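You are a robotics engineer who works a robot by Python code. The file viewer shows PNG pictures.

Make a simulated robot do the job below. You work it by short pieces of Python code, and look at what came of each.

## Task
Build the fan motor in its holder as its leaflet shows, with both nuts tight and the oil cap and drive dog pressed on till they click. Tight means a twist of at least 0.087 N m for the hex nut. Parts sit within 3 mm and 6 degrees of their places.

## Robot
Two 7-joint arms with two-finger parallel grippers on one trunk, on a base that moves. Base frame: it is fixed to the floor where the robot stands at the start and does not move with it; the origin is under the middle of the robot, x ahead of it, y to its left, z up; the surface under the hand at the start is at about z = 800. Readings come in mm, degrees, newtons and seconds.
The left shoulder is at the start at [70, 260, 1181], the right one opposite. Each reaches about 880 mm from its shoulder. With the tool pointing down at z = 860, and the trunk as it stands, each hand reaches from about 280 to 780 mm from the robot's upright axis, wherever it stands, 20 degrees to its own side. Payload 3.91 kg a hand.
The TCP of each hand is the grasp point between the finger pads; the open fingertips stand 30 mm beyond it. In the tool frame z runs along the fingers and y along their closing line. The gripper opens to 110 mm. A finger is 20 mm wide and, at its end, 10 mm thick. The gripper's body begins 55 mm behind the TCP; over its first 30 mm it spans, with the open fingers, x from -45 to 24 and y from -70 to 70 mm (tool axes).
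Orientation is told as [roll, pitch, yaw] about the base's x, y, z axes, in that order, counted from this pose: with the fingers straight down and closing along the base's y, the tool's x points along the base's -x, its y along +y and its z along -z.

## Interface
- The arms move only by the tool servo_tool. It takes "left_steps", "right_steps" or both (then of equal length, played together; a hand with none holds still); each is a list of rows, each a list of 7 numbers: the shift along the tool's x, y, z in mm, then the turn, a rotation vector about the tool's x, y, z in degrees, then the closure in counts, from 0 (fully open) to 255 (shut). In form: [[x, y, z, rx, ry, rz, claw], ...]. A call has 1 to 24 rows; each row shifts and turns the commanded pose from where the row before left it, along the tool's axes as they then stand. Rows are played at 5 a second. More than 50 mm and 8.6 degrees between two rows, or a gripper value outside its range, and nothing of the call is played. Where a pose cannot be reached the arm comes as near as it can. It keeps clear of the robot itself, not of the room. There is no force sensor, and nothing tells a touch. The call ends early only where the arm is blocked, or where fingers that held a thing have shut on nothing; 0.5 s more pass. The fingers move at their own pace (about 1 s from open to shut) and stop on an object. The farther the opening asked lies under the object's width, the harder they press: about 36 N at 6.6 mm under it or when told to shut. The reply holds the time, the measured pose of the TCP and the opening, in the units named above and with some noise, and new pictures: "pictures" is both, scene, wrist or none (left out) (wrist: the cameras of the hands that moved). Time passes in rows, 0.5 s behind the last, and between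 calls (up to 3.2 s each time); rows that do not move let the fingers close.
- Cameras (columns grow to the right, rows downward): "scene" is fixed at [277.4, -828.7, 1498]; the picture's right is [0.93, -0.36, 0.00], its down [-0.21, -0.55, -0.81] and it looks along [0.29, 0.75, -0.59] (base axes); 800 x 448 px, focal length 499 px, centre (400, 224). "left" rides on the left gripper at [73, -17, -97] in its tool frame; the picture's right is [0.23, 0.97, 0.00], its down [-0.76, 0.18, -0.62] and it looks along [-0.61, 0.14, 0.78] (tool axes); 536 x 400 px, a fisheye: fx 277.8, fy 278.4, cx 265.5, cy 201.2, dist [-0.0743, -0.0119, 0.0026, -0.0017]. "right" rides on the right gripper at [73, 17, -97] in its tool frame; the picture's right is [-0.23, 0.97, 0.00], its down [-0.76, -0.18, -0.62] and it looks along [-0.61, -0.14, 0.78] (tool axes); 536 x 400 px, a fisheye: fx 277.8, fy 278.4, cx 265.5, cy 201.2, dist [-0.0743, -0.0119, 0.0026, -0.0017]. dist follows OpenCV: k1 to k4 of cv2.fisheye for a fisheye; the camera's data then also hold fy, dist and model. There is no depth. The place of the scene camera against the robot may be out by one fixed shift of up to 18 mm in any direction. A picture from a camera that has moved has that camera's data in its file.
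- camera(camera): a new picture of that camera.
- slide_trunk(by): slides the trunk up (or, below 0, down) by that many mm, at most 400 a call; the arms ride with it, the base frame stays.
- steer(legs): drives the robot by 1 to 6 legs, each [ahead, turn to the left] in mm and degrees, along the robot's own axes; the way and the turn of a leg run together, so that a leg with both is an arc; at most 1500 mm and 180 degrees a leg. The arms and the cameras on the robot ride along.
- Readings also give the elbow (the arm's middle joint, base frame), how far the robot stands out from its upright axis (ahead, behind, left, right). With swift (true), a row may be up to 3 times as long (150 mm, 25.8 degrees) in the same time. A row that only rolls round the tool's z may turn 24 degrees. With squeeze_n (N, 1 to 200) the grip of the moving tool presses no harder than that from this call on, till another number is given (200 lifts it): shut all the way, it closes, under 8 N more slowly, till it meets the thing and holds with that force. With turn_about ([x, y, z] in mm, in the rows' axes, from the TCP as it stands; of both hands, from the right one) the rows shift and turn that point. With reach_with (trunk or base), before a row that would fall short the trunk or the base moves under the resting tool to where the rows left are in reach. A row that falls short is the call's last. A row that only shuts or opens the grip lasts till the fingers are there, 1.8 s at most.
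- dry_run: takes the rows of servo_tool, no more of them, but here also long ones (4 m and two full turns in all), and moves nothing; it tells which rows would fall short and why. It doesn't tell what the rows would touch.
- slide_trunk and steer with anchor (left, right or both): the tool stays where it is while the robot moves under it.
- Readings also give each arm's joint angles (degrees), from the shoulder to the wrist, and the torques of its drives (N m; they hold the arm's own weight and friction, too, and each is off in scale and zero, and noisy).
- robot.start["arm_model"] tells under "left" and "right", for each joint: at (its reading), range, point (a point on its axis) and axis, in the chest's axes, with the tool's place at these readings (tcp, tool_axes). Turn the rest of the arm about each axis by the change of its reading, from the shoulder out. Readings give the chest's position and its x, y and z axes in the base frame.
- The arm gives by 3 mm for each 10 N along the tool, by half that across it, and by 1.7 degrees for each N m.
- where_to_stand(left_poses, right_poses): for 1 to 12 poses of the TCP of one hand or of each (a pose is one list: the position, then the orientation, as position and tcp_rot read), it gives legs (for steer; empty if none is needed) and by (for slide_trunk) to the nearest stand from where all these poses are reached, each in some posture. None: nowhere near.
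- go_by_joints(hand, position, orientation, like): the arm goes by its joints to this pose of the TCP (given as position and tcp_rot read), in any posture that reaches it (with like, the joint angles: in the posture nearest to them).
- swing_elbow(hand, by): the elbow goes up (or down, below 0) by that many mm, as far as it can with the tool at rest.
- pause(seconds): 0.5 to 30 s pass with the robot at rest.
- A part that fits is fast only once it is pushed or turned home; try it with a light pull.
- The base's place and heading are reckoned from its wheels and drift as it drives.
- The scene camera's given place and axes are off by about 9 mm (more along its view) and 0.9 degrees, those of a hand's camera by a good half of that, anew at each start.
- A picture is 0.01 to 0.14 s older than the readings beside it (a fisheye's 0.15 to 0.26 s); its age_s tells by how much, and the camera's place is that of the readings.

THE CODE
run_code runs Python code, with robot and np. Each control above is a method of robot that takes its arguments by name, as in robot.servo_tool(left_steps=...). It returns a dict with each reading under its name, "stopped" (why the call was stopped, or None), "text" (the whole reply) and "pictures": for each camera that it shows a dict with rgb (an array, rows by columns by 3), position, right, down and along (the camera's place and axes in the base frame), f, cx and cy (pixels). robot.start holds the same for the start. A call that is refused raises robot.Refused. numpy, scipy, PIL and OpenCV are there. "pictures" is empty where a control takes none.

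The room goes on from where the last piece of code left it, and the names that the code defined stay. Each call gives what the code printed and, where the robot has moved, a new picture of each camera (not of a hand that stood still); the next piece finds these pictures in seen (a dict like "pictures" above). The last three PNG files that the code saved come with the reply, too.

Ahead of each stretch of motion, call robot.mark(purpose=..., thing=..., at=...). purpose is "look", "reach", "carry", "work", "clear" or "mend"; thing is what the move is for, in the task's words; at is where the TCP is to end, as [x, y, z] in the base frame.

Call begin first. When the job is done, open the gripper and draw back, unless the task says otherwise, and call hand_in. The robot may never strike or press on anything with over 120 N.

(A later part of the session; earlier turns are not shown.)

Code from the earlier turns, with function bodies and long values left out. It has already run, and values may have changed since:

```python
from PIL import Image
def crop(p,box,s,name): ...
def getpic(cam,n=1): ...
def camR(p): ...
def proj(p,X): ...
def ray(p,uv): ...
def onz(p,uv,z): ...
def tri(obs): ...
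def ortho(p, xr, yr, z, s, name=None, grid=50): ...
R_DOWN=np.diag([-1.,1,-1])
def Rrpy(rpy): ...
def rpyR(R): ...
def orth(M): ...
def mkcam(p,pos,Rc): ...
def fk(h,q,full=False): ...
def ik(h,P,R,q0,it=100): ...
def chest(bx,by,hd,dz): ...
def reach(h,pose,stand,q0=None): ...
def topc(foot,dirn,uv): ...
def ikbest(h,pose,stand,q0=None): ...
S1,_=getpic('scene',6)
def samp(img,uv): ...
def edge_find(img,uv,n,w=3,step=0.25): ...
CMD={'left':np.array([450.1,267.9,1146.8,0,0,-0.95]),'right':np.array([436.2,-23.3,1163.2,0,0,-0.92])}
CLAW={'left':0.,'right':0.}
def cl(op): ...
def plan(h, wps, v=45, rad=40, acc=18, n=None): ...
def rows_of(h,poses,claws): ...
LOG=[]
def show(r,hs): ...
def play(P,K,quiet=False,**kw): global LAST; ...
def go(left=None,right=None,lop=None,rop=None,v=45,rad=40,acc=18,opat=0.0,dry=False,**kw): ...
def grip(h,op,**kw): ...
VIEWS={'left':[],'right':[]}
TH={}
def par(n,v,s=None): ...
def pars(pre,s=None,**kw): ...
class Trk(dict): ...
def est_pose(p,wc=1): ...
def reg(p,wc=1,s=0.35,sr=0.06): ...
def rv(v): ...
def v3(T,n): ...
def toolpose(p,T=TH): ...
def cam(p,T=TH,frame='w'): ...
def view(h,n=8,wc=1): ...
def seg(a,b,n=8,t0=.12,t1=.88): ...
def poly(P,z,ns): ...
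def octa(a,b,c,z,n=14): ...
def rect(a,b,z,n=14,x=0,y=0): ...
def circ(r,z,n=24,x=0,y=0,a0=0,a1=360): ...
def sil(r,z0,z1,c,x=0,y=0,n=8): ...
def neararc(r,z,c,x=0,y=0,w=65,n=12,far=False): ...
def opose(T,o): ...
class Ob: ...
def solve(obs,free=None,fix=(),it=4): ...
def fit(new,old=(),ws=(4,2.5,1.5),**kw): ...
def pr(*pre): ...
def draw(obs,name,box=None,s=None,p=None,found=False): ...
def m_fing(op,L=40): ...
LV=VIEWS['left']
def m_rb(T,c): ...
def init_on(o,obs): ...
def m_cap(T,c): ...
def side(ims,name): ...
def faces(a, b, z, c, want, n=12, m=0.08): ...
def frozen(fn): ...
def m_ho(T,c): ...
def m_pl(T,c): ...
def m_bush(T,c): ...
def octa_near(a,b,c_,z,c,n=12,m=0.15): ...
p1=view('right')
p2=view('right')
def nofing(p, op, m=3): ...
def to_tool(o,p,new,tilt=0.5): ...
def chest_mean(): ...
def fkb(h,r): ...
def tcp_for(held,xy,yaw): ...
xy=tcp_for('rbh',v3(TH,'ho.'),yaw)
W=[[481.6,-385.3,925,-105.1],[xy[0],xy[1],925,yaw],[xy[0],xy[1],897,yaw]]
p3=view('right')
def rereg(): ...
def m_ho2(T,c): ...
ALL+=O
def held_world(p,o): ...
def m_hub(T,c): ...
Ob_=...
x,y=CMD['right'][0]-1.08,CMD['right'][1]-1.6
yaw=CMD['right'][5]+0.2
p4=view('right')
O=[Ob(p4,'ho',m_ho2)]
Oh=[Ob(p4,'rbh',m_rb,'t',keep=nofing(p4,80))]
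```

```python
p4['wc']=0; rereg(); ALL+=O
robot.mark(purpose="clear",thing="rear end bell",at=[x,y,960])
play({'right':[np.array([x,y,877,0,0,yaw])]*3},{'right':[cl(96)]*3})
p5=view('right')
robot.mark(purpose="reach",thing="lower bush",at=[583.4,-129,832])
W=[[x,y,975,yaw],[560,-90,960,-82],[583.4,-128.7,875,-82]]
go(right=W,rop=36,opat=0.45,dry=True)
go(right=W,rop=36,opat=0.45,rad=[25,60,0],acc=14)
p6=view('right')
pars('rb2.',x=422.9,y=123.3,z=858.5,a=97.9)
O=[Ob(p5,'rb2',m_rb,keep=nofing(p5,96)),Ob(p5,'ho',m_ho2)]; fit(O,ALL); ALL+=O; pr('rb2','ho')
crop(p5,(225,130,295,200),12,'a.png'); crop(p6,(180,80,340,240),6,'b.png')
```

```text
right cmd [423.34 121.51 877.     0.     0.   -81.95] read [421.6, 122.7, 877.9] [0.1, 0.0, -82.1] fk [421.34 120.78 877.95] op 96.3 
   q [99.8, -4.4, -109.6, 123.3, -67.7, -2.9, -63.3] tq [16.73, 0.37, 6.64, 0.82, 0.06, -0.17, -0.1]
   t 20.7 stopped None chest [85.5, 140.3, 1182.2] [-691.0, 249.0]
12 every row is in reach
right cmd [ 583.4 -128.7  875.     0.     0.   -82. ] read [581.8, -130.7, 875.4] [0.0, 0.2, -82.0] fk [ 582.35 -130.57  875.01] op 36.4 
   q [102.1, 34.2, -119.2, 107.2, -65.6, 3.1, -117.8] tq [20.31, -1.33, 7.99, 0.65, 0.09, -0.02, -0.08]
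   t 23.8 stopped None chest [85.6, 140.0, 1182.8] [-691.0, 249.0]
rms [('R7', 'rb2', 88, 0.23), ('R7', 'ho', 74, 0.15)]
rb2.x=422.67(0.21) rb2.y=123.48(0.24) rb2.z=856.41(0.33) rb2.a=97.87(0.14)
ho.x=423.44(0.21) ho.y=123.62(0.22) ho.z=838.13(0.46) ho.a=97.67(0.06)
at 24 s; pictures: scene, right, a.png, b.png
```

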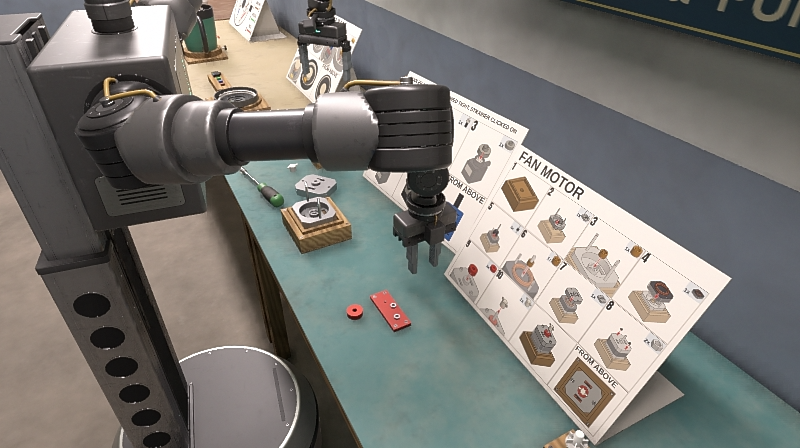

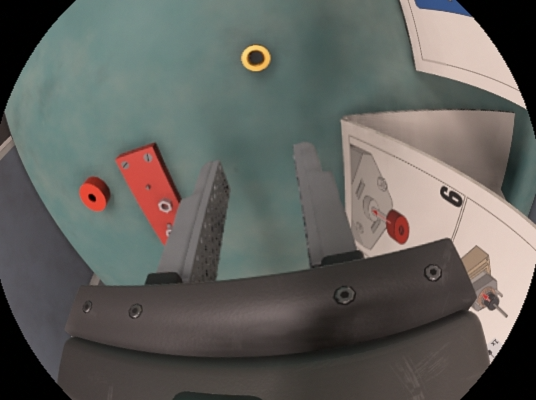

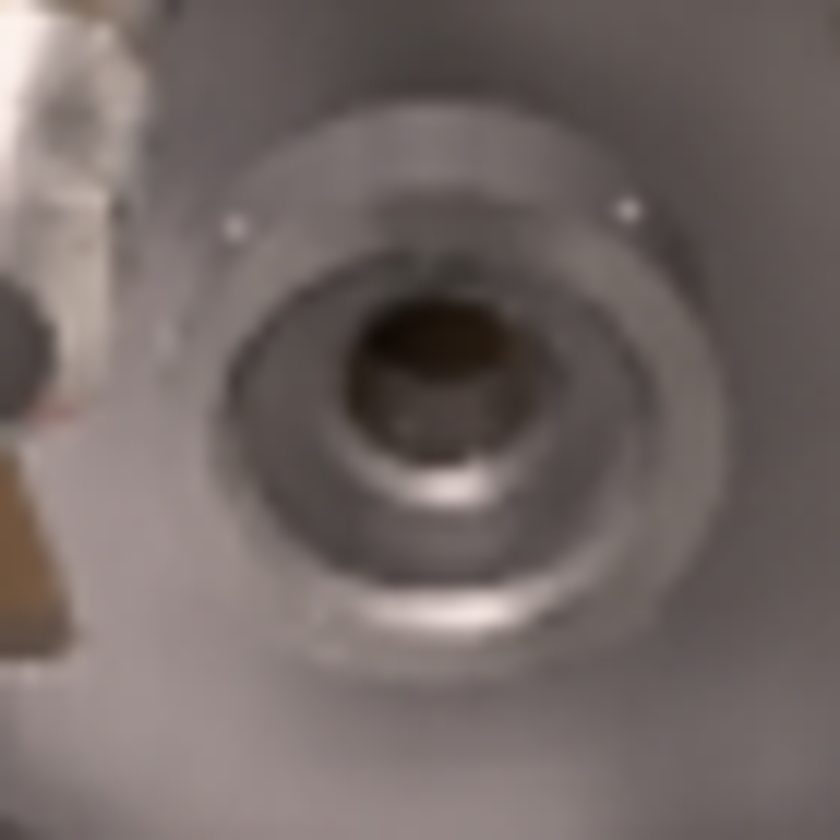

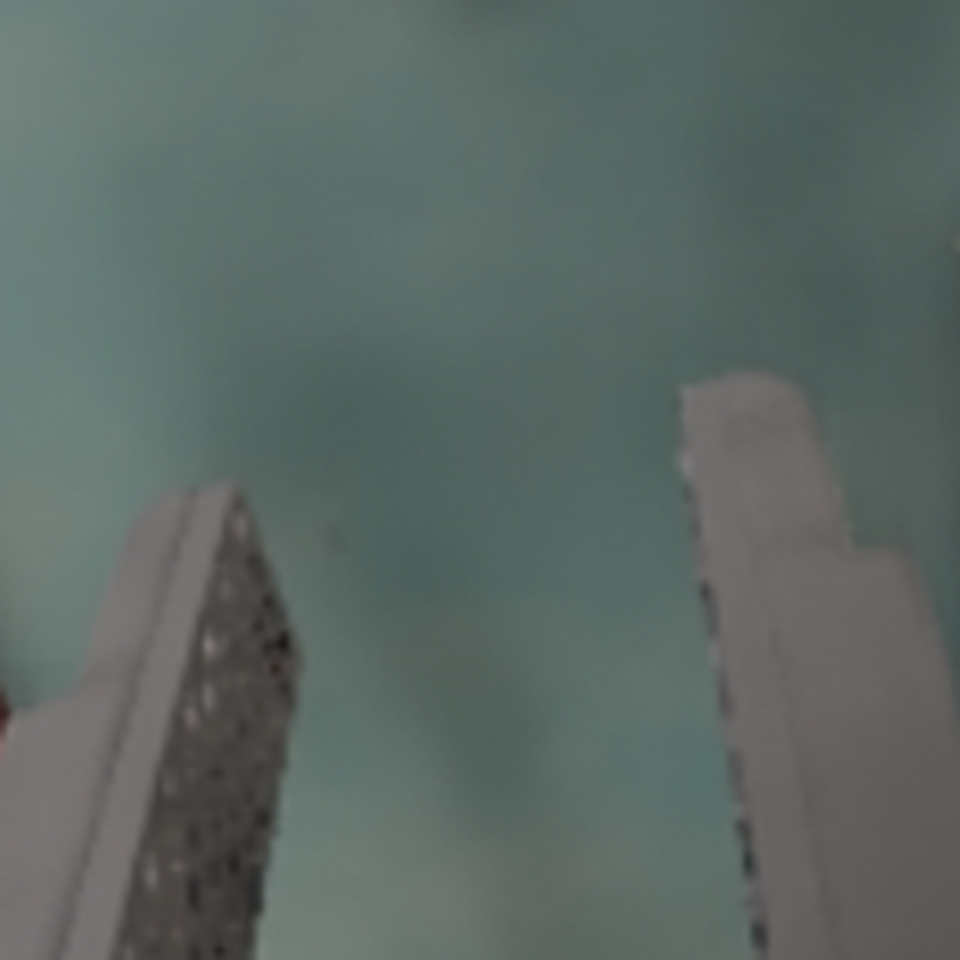

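```python
print(onz(cam(p6),np.array([255.5,57.5]),808))
S2,_=getpic('scene',4)
side([Image.fromarray(S1['rgb']).crop((330,230,470,340)).resize((700,550),Image.LANCZOS),Image.fromarray(S2['rgb']).crop((330,230,470,340)).resize((700,550),Image.LANCZOS)],'a.png')
X=onz(cam(p6),np.array([255.5,57.5]),808)
def m_bt(T,c): return np.vstack([circ(T['U.r'],0,24),circ(T['U.ri'],0,12)])
def m_pl2(T,c): return np.vstack([seg([T['P.a'],-T['P.b'],0],[T['P.a'],T['P.b'],0],8),seg([T['P.a'],T['P.b'],0],[-20,T['P.b'],0],10)]+[circ(T['P.sr'],0.3,8,T['P.sa'],y*T['P.sb']) for y in (-1,1)])
O=[Ob(p6,'cap',m_cap),Ob(p6,'pl',m_pl2)]; fit(O,ALL); ALL+=O; pr('right','cap','pl',p6['id'])
pars('b1n.',x=X[0],y=X[1]); par('b1n.z',809,0.5)
Ob1=[Ob(p6,'b1n',m_bt)]; fit(Ob1,free=['b1n','U.']); pr('b1n','U.')
draw(O+Ob1,'b.png')
# hub refit
TH.update({'B.hr':12.2,'B.hi':9.3,'B.hz':-7.5}); pars('B.',2,pz=-12,pr=4.5)
def m_hub(T,c): return np.vstack([neararc(T['B.hr'],T['B.hz'],c,far=True,w=110,n=24),neararc(T['B.hi'],T['B.hz'],c,w=90,n=16),neararc(T['B.hr'],T['B.fz'],c,w=60,n=12)])
Ob_=[Ob(p5,'rb2',m_hub,gmin=2),Ob(p1,'rb',m_hub,gmin=2)]; fit(Ob_,free=['B.hr','B.hi','B.hz','B.fz'],ws=(2,1.5)); pr('B.')
side([draw([o],None,s=8) for o in Ob_],'c.png')
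```

```text
[584.44 -78.05 808.  ]
rms [('R8', 'cap', 32, 0.11), ('R8', 'pl', 33, 0.16)]
right.cx=70.77(0.12) right.cy=20.61(0.15) right.cz=-91.54(0.19) right.rx=0.20(0.04) right.ry=0.42(0.06) right.rz=0.04(0.05) right.f=-0.09(0.10)
cap.x=431.21(0.22) cap.y=-163.11(0.26) cap.z=808.43(0.51)
pl.x=495.29(0.22) pl.y=-179.91(0.27) pl.z=805.22(0.52) pl.a=97.72(0.13)
R8.dx=0.22(0.32) R8.dy=0.05(0.25) R8.dz=-0.12(0.33) R8.rx=-0.00(0.06) R8.ry=-0.01(0.06) R8.rz=0.01(0.06)
rms [('R8', 'b1n', 35, 0.14)]
b1n.x=584.60(0.06) b1n.y=-77.96(0.09) b1n.z=809.00(0.50)
U.r=8.06(0.06) U.ri=4.89(0.08) U.h=10.00(0.56)
rms [('R7', 'rb2', 48, 0.18), ('R3', 'rb', 52, 0.28)]
B.a=46.07(0.10) B.b=40.11(0.09) B.c=13.16(0.07) B.r=33.44(0.08) B.st=38.42(0.08) B.h=17.72(0.42) B.hr=12.05(0.05) B.hi=9.44(0.05) B.hz=-6.78(0.12) B.fz=-14.89(0.18) B.sh=52.53(0.25) B.sr=2.78(0.04) B.tr=3.00(-1.00) B.pz=-12.00(-1.00) B.pr=4.50(-1.00)
at 24 s; pictures: a.png, b.png, c.png
```

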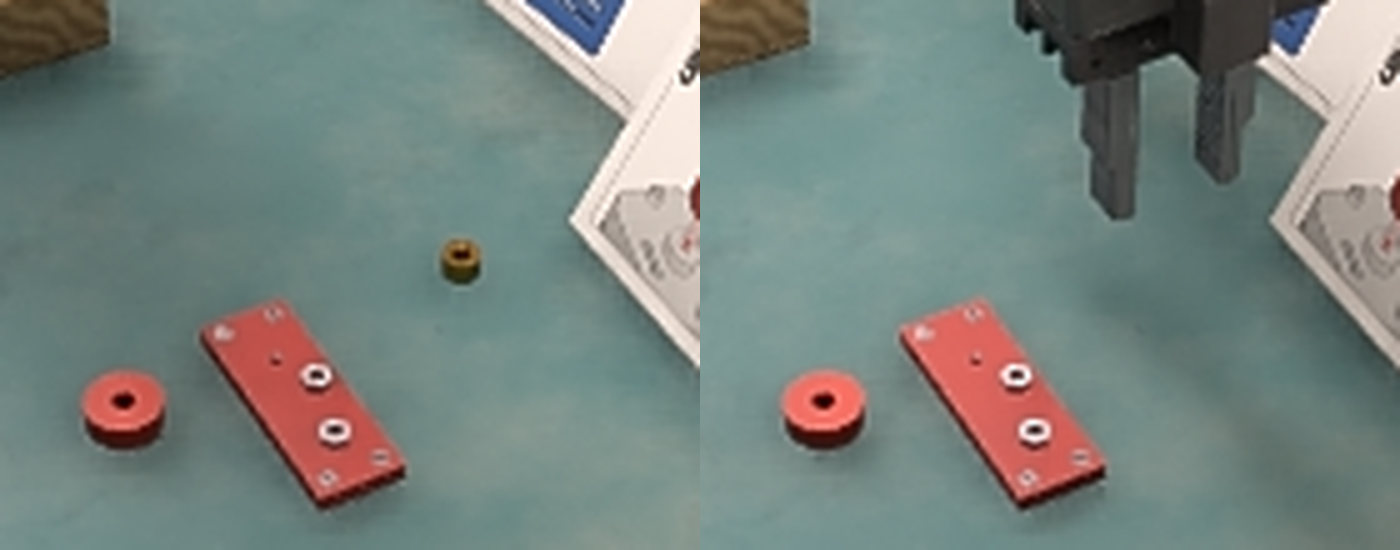

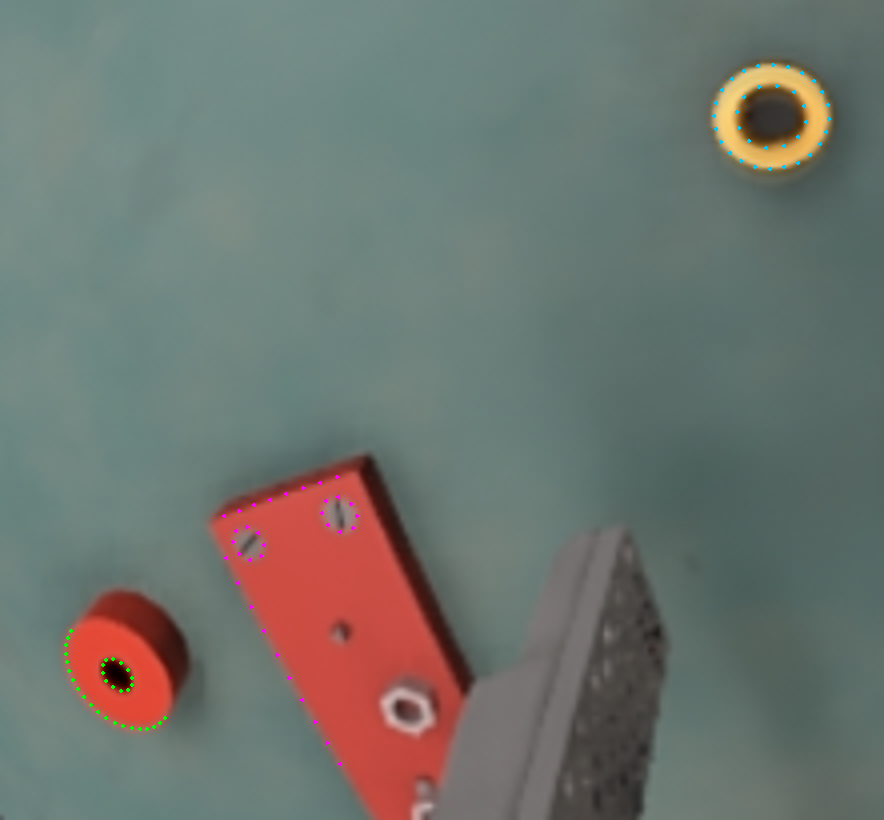

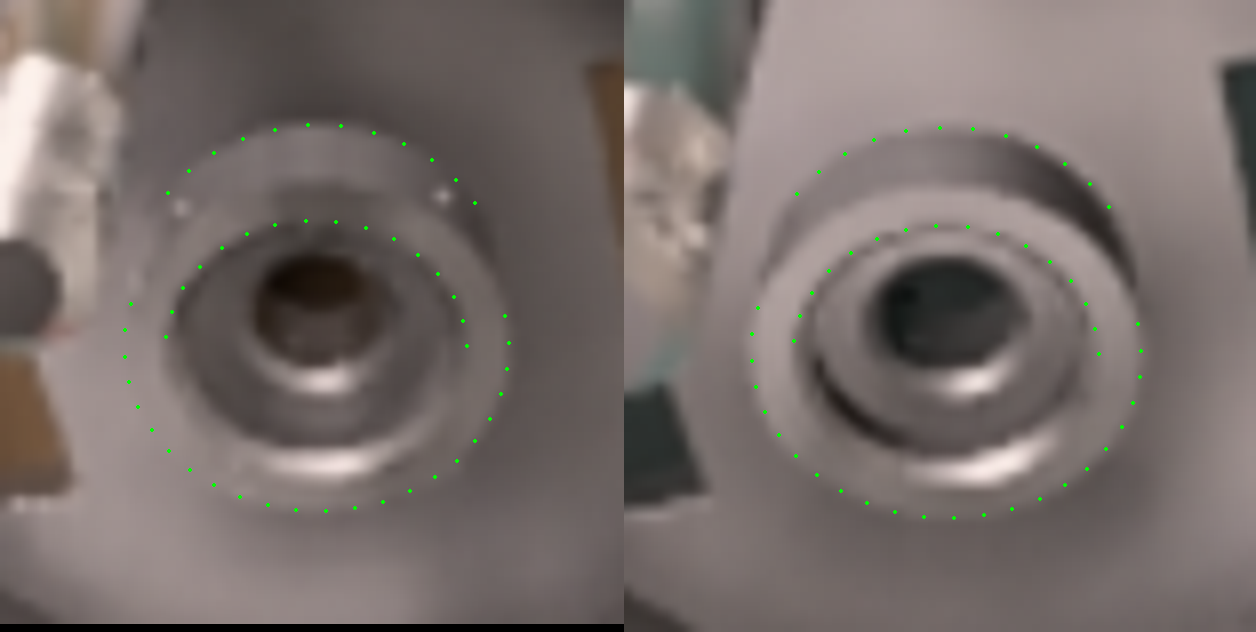

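```python
robot.mark(purpose="reach",thing="lower bush",at=[585,-77.6,834])
go(right=[[585,-77.6,862,-82],[585,-77.6,834,-82]],v=25,rad=16,acc=10)
p7=view('right')
par('b1n.z',809,3); pars('U.',3,h=10,ro=8.0)
def m_bs(T,c): return np.vstack([circ(T['U.r'],0,24),circ(T['U.ri'],0,12),neararc(T['U.r'],-T['U.h'],c,w=50,n=10)])
O=[Ob(p7,'b1n',m_bs)]; fit(O,ALL+Ob1); pr('b1n','U.'); print(toolpose(p7)[0])
to_tool('b1n',p7,'bh',0); pr('bh')
draw(O,'a.png',box=(200,120,330,220))
```

```text
right cmd [585.  -77.6 834.    0.    0.  -82. ] read [585.7, -79.0, 833.4] [0.0, 0.2, -82.1] fk [585.6  -79.46 831.97] op 36.4 
   q [95.8, 26.6, -118.4, 102.8, -63.5, -0.5, -114.1] tq [21.34, -0.08, 8.2, 0.84, 0.05, -0.03, -0.07]
   t 25.7 stopped None chest [85.7, 140.4, 1182.8] [-691.0, 249.0]
rms [('R9', 'b1n', 12, 0.36)]
b1n.x=584.45(0.28) b1n.y=-78.06(0.35) b1n.z=808.27(1.01)
U.r=8.08(0.07) U.ri=4.95(0.08) U.h=7.65(0.34) U.ro=8.00(-1.00)
[585.98 -78.93 832.91]
bh.x=-1.01(-1.00) bh.y=-1.43(-1.00) bh.z=-24.64(-1.00)
at 26 s; pictures: scene, right, a.png
```

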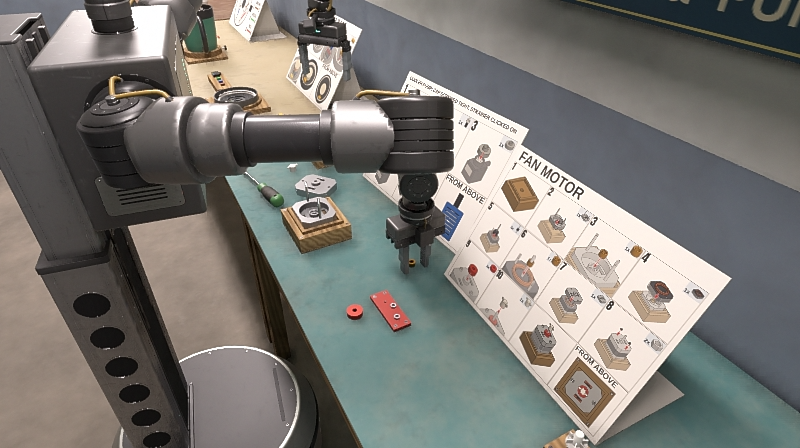

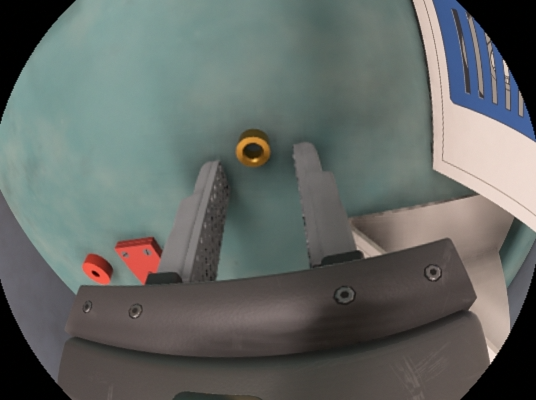

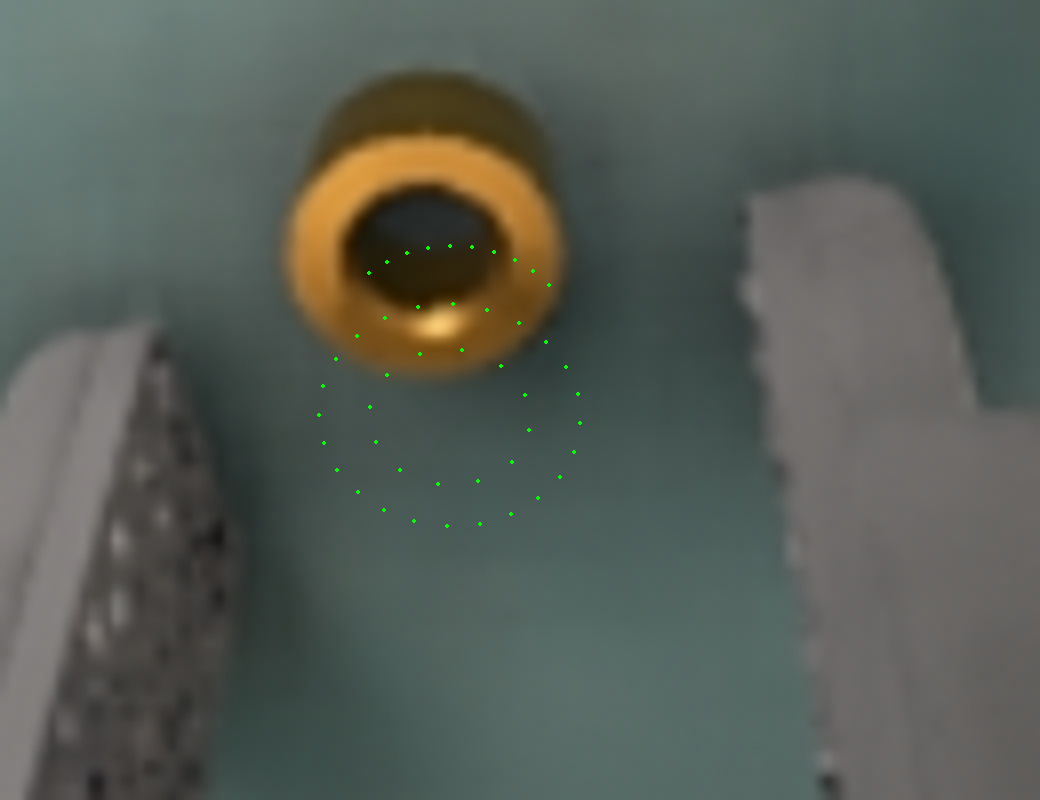

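```python
solve(ALL)
pa=getpic('right',4)[0]
LAST=robot.pause(seconds=0.5); show(LAST,['right'])
p8=view('right')
for p in (p7,p8):
    X=onz(cam(p),np.array([252.8,151.5]),809); pars('b1n.',x=X[0],y=X[1]); par('b1n.z',809,0.3); TH['U.h']=10
    O=[Ob(p,'b1n',m_bs)]; fit(O,free=['b1n','U.']); pr('b1n','U.')
to_tool('b1n',p8,'bh',0); pr('bh'); print(toolpose(p8)[0])
draw(O,'a.png',box=(200,120,330,220))
```

```text
right cmd [585.  -77.6 834.    0.    0.  -82. ] read [585.6, -79.1, 833.6] [0.0, 0.2, -82.1] fk [585.3  -78.64 832.37] op 36.4 
   q [95.8, 26.6, -118.3, 102.9, -63.5, -0.5, -114.1] tq [21.26, -0.62, 7.71, 0.62, 0.12, 0.01, -0.13]
   t 26.2 stopped None chest [85.7, 140.2, 1182.8] [-691.0, 249.0]
rms [('R9', 'b1n', 44, 0.19)]
b1n.x=584.27(0.06) b1n.y=-66.43(0.17) b1n.z=809.00(0.30)
U.r=8.03(0.05) U.ri=5.08(0.07) U.h=9.66(0.25) U.ro=8.00(-1.00)
rms [('R10', 'b1n', 44, 0.16)]
b1n.x=584.68(0.06) b1n.y=-66.30(0.17) b1n.z=809.00(0.30)
U.r=8.03(0.05) U.ri=5.01(0.07) U.h=9.80(0.26) U.ro=8.00(-1.00)
bh.x=-12.42(-1.00) bh.y=0.62(-1.00) bh.z=-24.13(-1.00)
[585.77 -78.76 833.09]
at 26 s; pictures: scene, a.png
```

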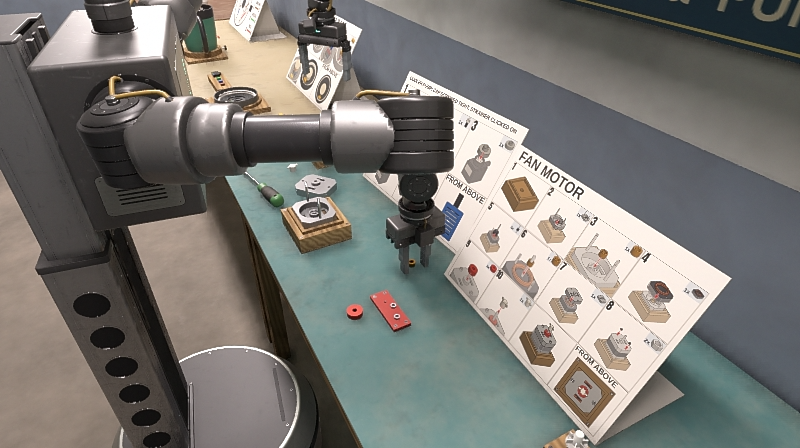

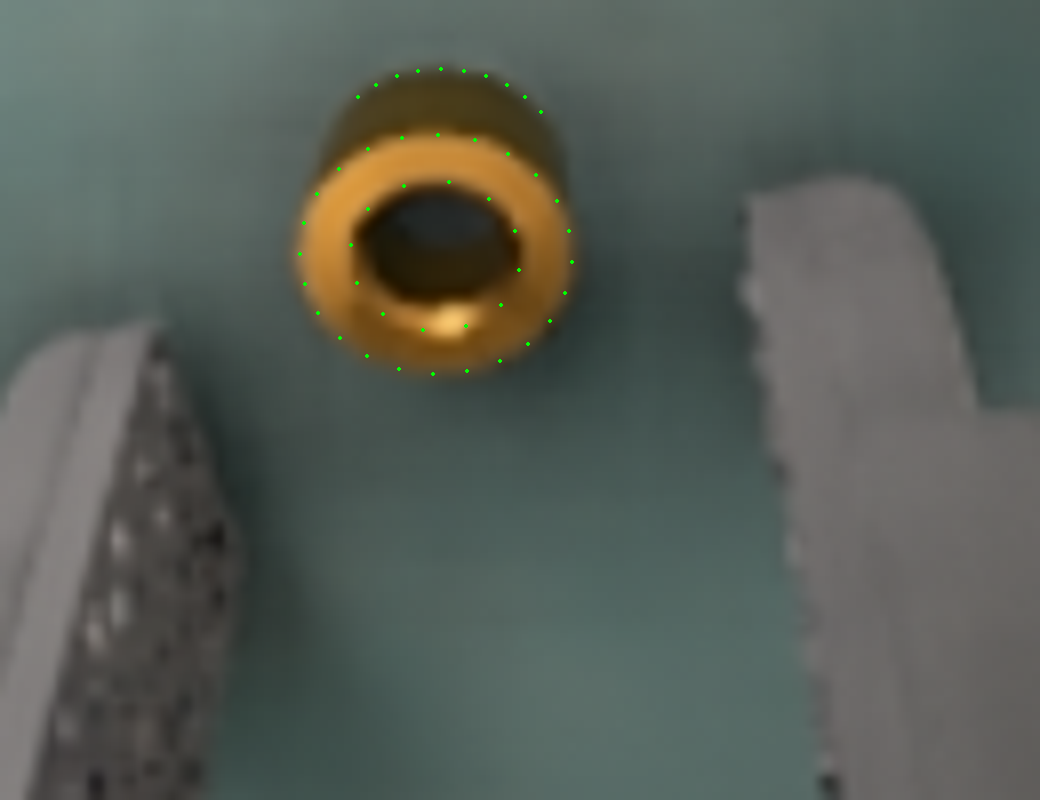

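```python
def go(left=None,right=None,lop=None,rop=None,v=45,rad=40,acc=18,opat=0.0,dry=False,settle=1,endop=None,**kw):
    W={h:w for h,w in (('left',left),('right',right)) if w is not None}; O={'left':lop,'right':rop}
    g=lambda x,h: x[h] if isinstance(x,dict) else x
    n=max(len(plan(h,W[h],g(v,h),g(rad,h),acc)) for h in W)
    P={h:plan(h,W[h],g(v,h),g(rad,h),acc,n) for h in W}
    K={h:[CLAW[h] if (O[h] is None or i<g(opat,h)*n) else cl(O[h]) for i in range(n)] for h in W}
    if dry:
        st_=int(np.ceil(n/24)); idx=list(range(n-1,-1,-st_))[::-1]
        t=robot.dry_run(**{h+'_steps':rows_of(h,P[h][idx],[K[h][i] for i in idx]) for h in P})['text']; print(n,t)
        assert t.startswith('every row is in reach'); return P
    for h in W:
        P[h]=np.vstack([P[h]]+[P[h][-1:]]*settle); K[h]=K[h]+[K[h][-1] if endop is None else cl(endop)]*settle
    return play(P,K,**kw)
robot.mark(purpose="reach",thing="lower bush",at=[584,-65.2,834.7])
go(right=[[584,-65.2,834.7,-82]],v=10,acc=8,settle=0,quiet=True)
grip('right',0,squeeze_n=25)
p9=view('right')
pars('bh.',x=0,y=0); par('bh.z',809-toolpose(p9)[0][2],0.4)
O=[Ob(p9,'bh',m_bs,'t',keep=nofing(p9,16,1))]; fit(O,free=['bh']); pr('bh')
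draw(O,'a.png',box=(200,120,330,220))
assert abs(TH['bh.x'])<3 and 13<LAST['right_opening']<17
xy=tcp_for('bh',v3(TH,'rb2.'),-82)
robot.mark(purpose="carry",thing="lower bush into the rear bell's hub",at=[xy[0],xy[1],880])
W=[[584,-65.2,965,-82],[xy[0],xy[1],965,-82],[xy[0],xy[1],895,-82]]
go(right=W,dry=True); go(right=W,rad=[90,30,0],acc=12,settle=2)
p10=view('right')
Oh=[Ob(p10,'bh',m_bs,'t',keep=nofing(p10,16,1))]; fit(Oh,free=['bh']); pr('bh')
O=[Ob(p10,'rb2',m_rb,keep=nofing(p10,16)),Ob(p10,'ho',m_ho2)]; fit(O,ALL); ALL+=O; pr('rb2','ho',p10['id'])
print(held_world(p10,'bh'))
draw(O+Oh,'b.png')
```

```text
right cmd [584.  -65.2 834.7   0.    0.  -82. ] read [584.3, -66.6, 835.1] [0.0, 0.2, -82.1] fk [584.3  -67.06 834.91] op 14.3 
   q [95.8, 25.1, -117.7, 102.9, -64.1, -0.3, -112.5] tq [20.54, -1.06, 7.85, 0.88, 0.13, 0.06, -0.12]
   t 29.0 stopped None chest [85.7, 140.2, 1182.8] [-691.0, 249.0]
rms [('R11', 'bh', 27, 0.24)]
bh.x=0.38(0.21) bh.y=-0.10(0.12) bh.z=-25.57(0.35)
12 every row is in reach
right cmd [422.7  123.82 895.     0.     0.   -82.  ] read [423.9, 122.9, 895.3] [0.0, 0.2, -82.1] fk [423.53 122.04 896.24] op 14.3 
   q [103.6, -4.3, -109.6, 124.0, -65.3, 0.0, -62.9] tq [17.63, 1.93, 7.75, 0.85, 0.14, 0.11, -0.12]
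   t 32.1 stopped None chest [85.7, 140.4, 1182.1] [-691.0, 249.0]
rms [('R12', 'bh', 28, 0.44)]
bh.x=0.35(0.21) bh.y=0.17(0.12) bh.z=-25.60(0.36)
rms [('R12', 'rb2', 53, 0.15), ('R12', 'ho', 73, 0.16)]
rb2.x=422.56(0.18) rb2.y=123.44(0.22) rb2.z=856.50(0.32) rb2.a=97.82(0.11)
ho.x=423.33(0.18) ho.y=123.50(0.20) ho.z=838.06(0.43) ho.a=97.69(0.06)
R12.dx=0.26(0.18) R12.dy=0.12(0.17) R12.dz=-0.49(0.19) R12.rx=-0.02(0.05) R12.ry=-0.02(0.06) R12.rz=-0.00(0.05)
(array([423.89, 122.59, 869.46]), np.float64(-82.0285605762061), array([-0., -0.,  1.]))
at 32 s; pictures: scene, right, a.png, b.png
```

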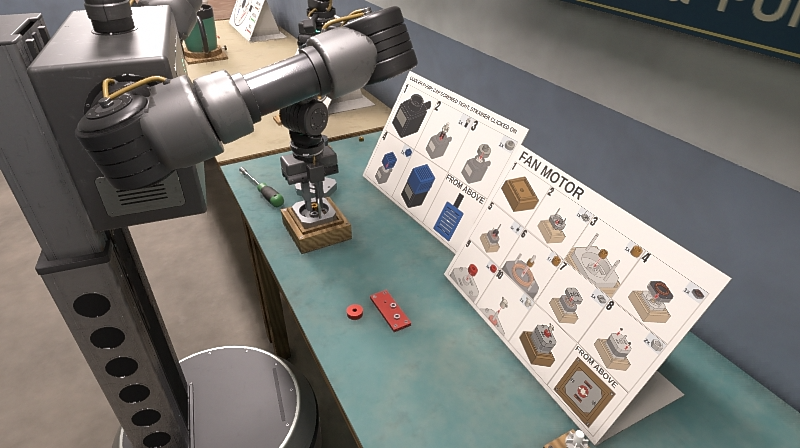

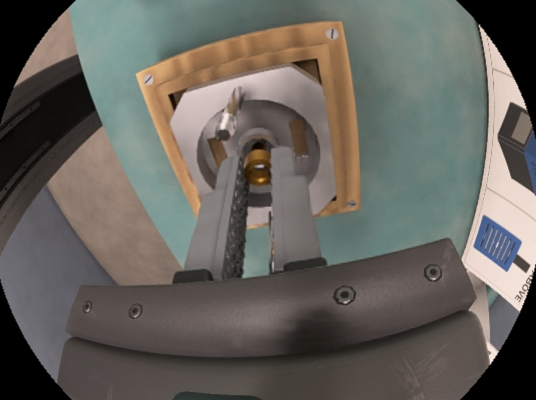

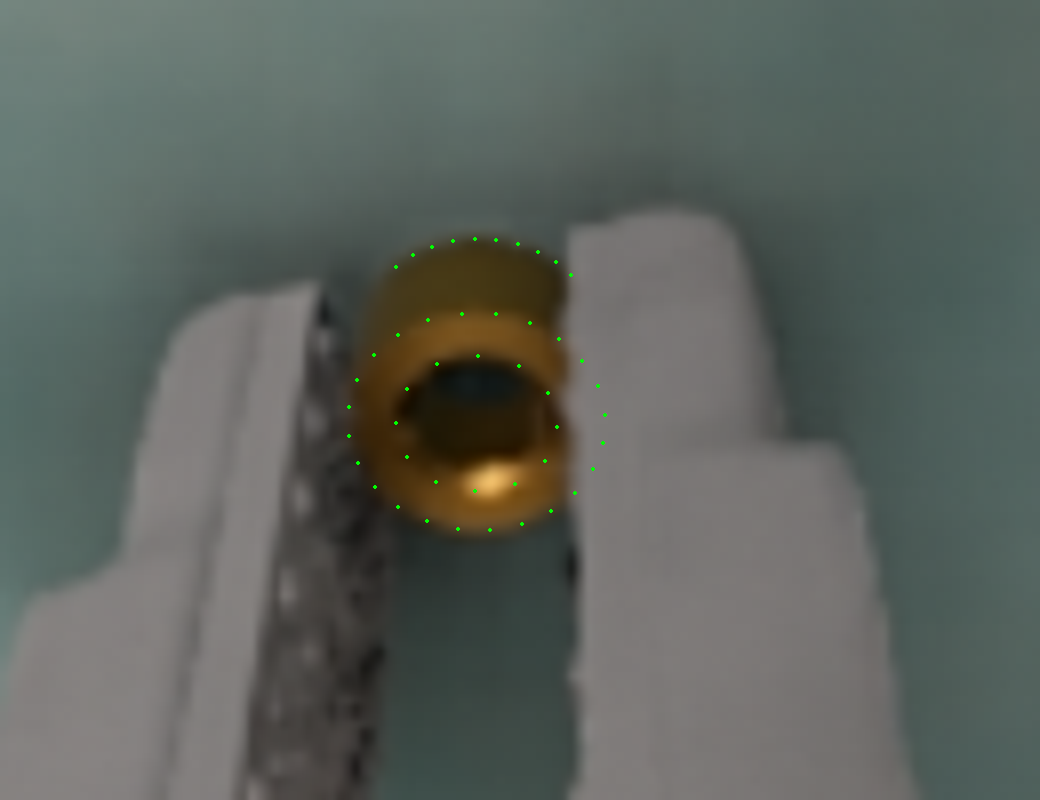

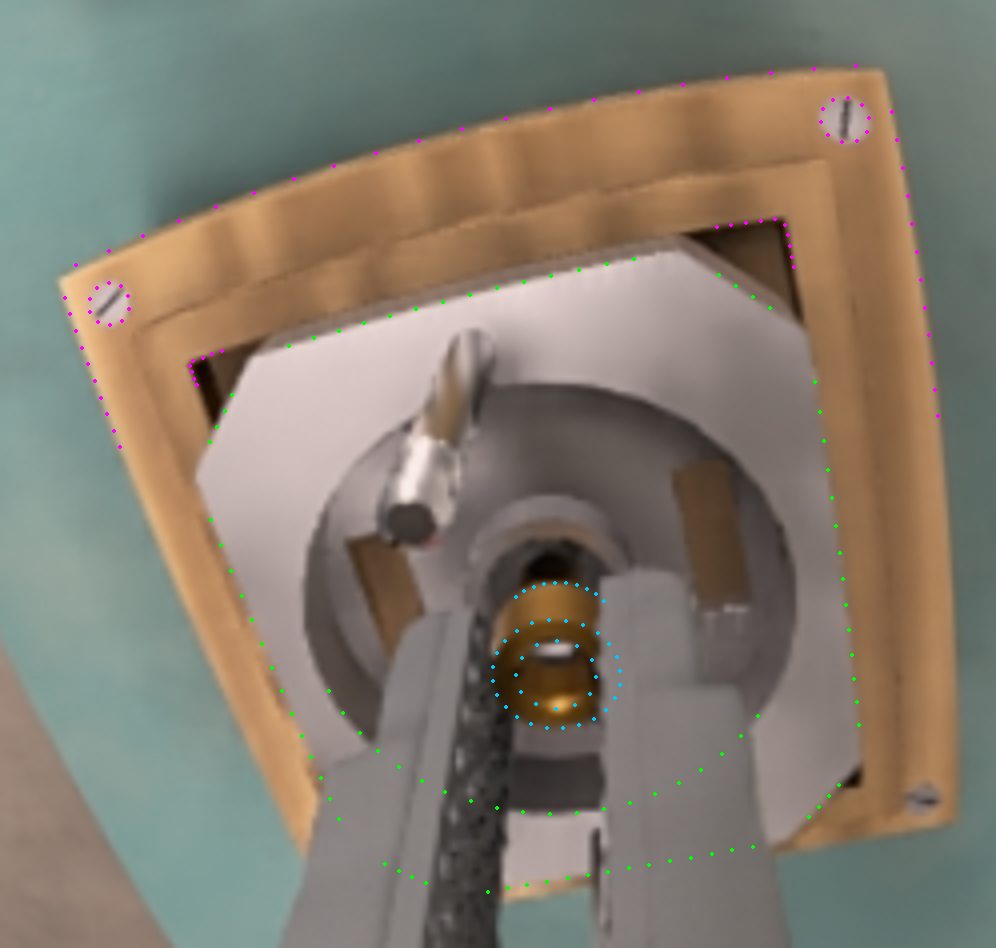

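```python
x,y=CMD['right'][0]-1.15,CMD['right'][1]+0.8
robot.mark(purpose="carry",thing="lower bush into the rear bell's hub",at=[x,y,880])
go(right=[[x,y,890,-82],[x,y,880,-82]],v=4,rad=3,acc=4,settle=1)
p11=view('right')
Oh=[Ob(p11,'bh',m_bs,'t',keep=nofing(p11,16,1))]; fit(Oh,free=['bh']); pr('bh')
O=[Ob(p11,'rb2',m_rb,keep=nofing(p11,16)),Ob(p11,'ho',m_ho2)]; fit(O,ALL); ALL+=O; pr('rb2','ho',p11['id'])
print(held_world(p11,'bh'))
draw(Oh+[Ob(p11,'rb2',m_hub)],'b.png',box=(200,120,330,220))
```

```text
right cmd [421.55 124.62 880.     0.     0.   -82.  ] read [422.1, 124.0, 882.1] [0.1, 0.1, -82.1] fk [422.   124.21 883.51] op 14.3 
   q [101.9, -5.1, -110.7, 123.2, -65.3, -1.8, -63.1] tq [14.89, -0.31, 6.47, 1.24, 0.68, 0.27, -0.05]
   t 33.4 stopped None chest [85.3, 140.1, 1182.3] [-691.0, 249.0]
rms [('R13', 'bh', 28, 0.5)]
bh.x=0.86(0.21) bh.y=0.03(0.14) bh.z=-26.00(0.36)
rms [('R13', 'rb2', 46, 0.32), ('R13', 'ho', 67, 0.21)]
rb2.x=422.53(0.16) rb2.y=123.41(0.21) rb2.z=856.48(0.30) rb2.a=97.80(0.10)
ho.x=423.31(0.17) ho.y=123.48(0.19) ho.z=837.90(0.41) ho.a=97.69(0.06)
R13.dx=0.06(0.16) R13.dy=-0.01(0.15) R13.dz=0.16(0.17) R13.rx=-0.01(0.05) R13.ry=0.03(0.06) R13.rz=0.02(0.04)
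(array([422.43, 123.62, 856.25]), np.float64(-82.00024399645308), array([-0., -0.,  1.]))
at 33 s; pictures: scene, right, b.png
```

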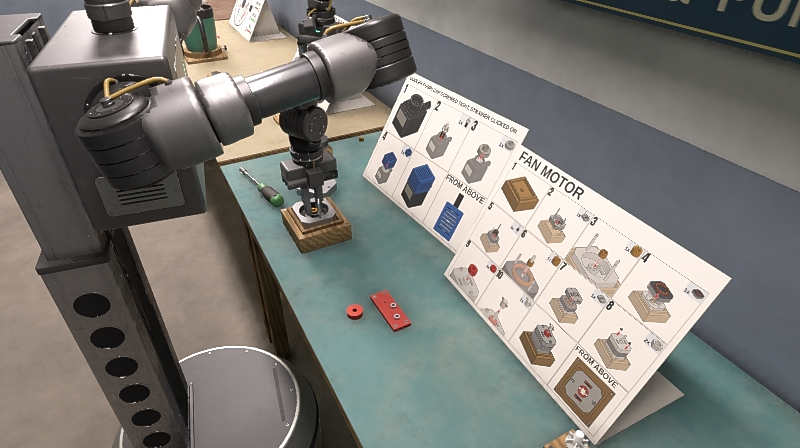

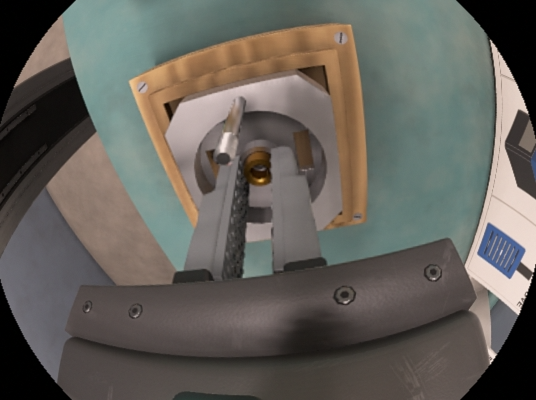

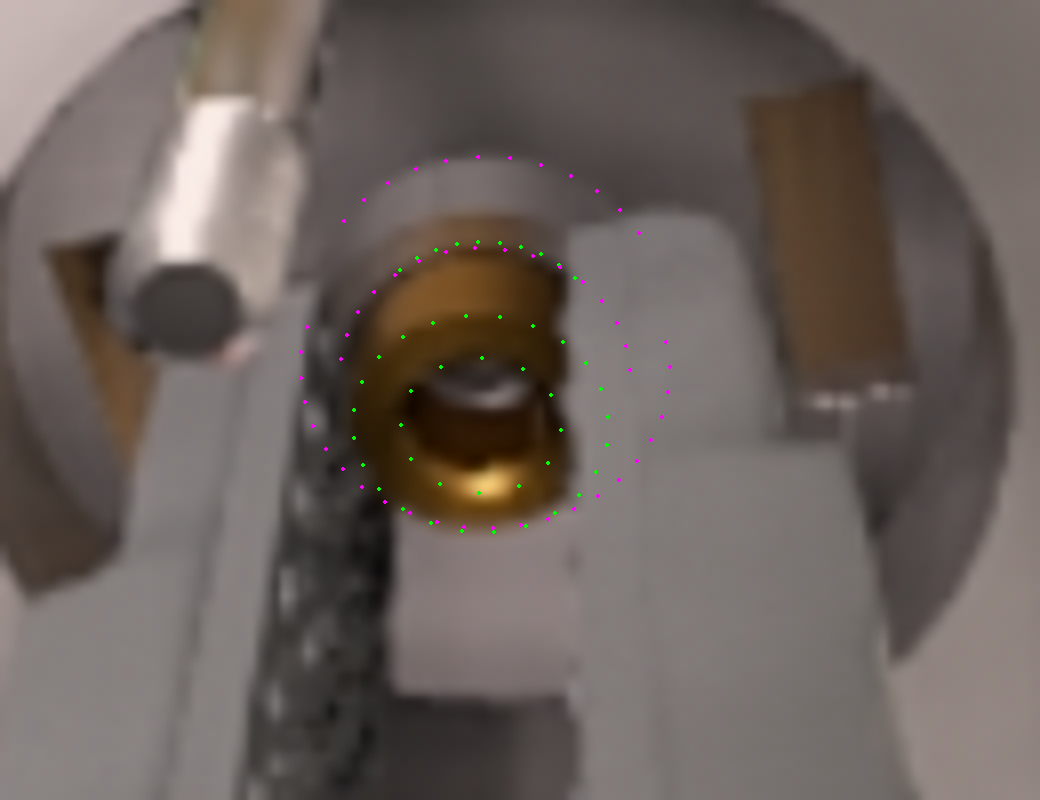

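```python
p11['wc']=0; rereg()
robot.mark(purpose="clear",thing="lower bush",at=[x,y,970])
play({'right':[np.array([x,y,882.3,0,0,-82])]*4},{'right':[cl(26)]*4},squeeze_n=200)
p12=view('right')
pars('b1s.',x=422.5,y=123.4,z=854.5)
O=[Ob(p12,'rb2',m_rb,keep=nofing(p12,26)),Ob(p12,'ho',m_ho2)]; fit(O,ALL); ALL+=O
Oh=[Ob(p12,'b1s',m_bt,keep=nofing(p12,26,1))]; par('b1s.x',422.5,0.3);par('b1s.y',123.4,0.3); fit(Oh,free=['b1s']); pr('b1s','rb2')
draw(Oh+[Ob(p12,'rb2',m_hub)],'b.png',box=(200,120,330,220))
```

```text
right cmd [421.55 124.62 882.3    0.     0.   -82.  ] read [422.7, 123.4, 881.1] [0.3, 0.0, -82.0] fk [420.45 123.68 882.56] op 26.0 
   q [101.8, -5.2, -110.8, 123.5, -65.3, -2.1, -62.8] tq [16.86, 0.81, 7.72, 1.89, 0.45, 0.35, -0.05]
   t 34.3 stopped None chest [85.9, 140.3, 1182.1] [-691.0, 249.0]
rms [('R14', 'rb2', 51, 0.29), ('R14', 'ho', 75, 0.22)]
rms [('R14', 'b1s', 27, 0.34)]
b1s.x=422.23(0.08) b1s.y=123.40(0.25) b1s.z=856.10(0.41)
rb2.x=422.59(0.15) rb2.y=123.43(0.20) rb2.z=856.89(0.29) rb2.a=97.80(0.09)
at 34 s; pictures: scene, right, b.png
```

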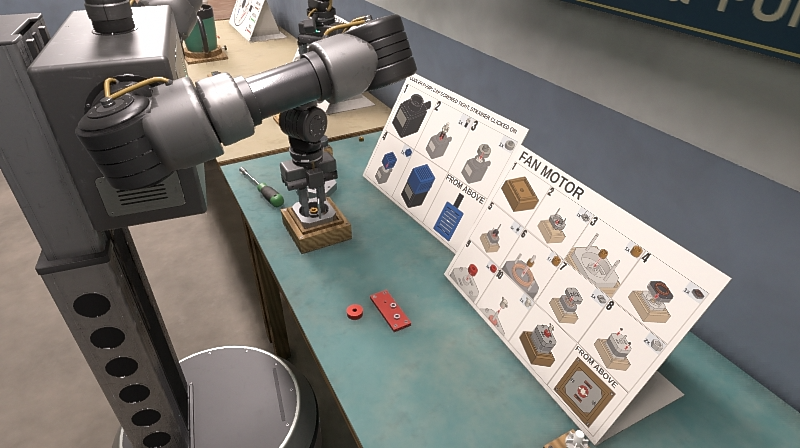

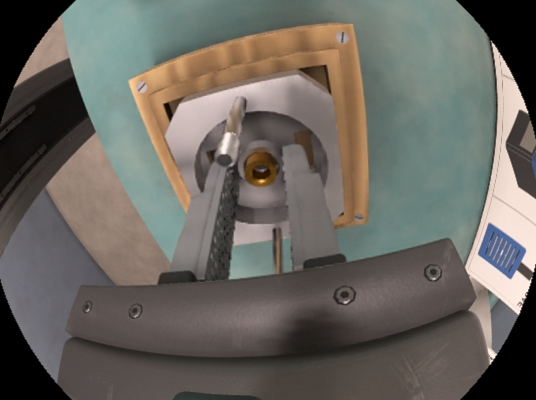

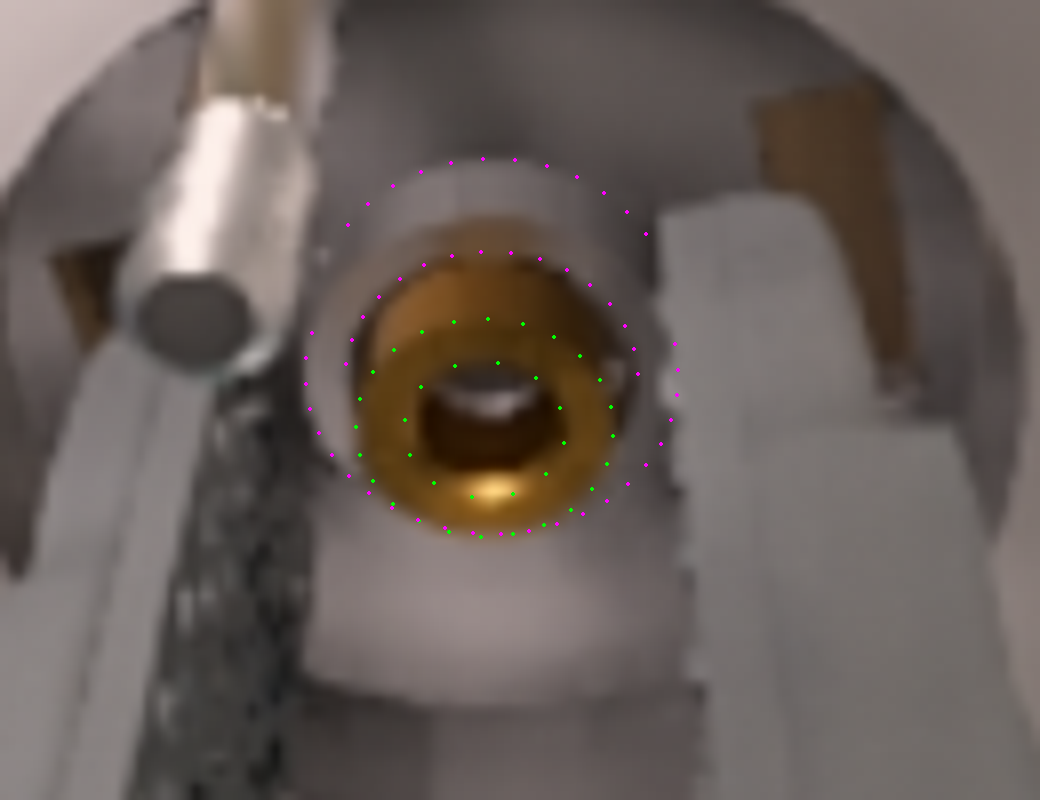

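```python
side([ortho(cam(LV[0]),(690,850),(400,560),836,4,None,20),ortho(cam(LV[1]),(690,850),(400,560),836,4,None,20)],'a.png')
crop(LV[1],(0,0,330,300),4,'b.png')
print('ring',tri([(cam(LV[0]),np.array((328,243))),(cam(LV[1]),np.array((158,187)))]))
print('board top corner from scene', topc([607,318,800],[0.223,-0.975],[409,70]))
print('board top corner',tri([(S1,np.array((409,70))),(cam(LV[1]),np.array((26,234)))]))
print('table corner',onz(cam(LV[1]),np.array((181,238)),799))
print('rotor tip',tri([(cam(LV[0]),np.array((381.5,162))),(cam(LV[1]),np.array((301,95)))]))
print('rotor top',tri([(cam(LV[0]),np.array((368,140))),(cam(LV[1]),np.array((295.5,79)))]))
print('bush2',onz(cam(LV[1]),np.array((240.5,176)),809))
```

```text
ring (array([784.57, 480.61, 821.97]), [array([ 0.7, -0.7]), array([-1.3,  0.2])])
board top corner from scene [ 757.92  352.52 1062.8 ]
board top corner (array([ 759.19,  356.34, 1060.36]), [array([-0.1,  0.4]), array([-0.3,  0.9])])
table corner [851.99 604.74 799.  ]
rotor tip (array([512.25, 438.68, 938.13]), [array([ 1.2, -0.3]), array([-1.8, -0.8])])
rotor top (array([511.14, 439.18, 874.48]), [array([ 1. , -0.3]), array([-1.4, -0.6])])
bush2 [660.45 545.35 809.  ]
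at 34 s; pictures: a.png, b.png
```

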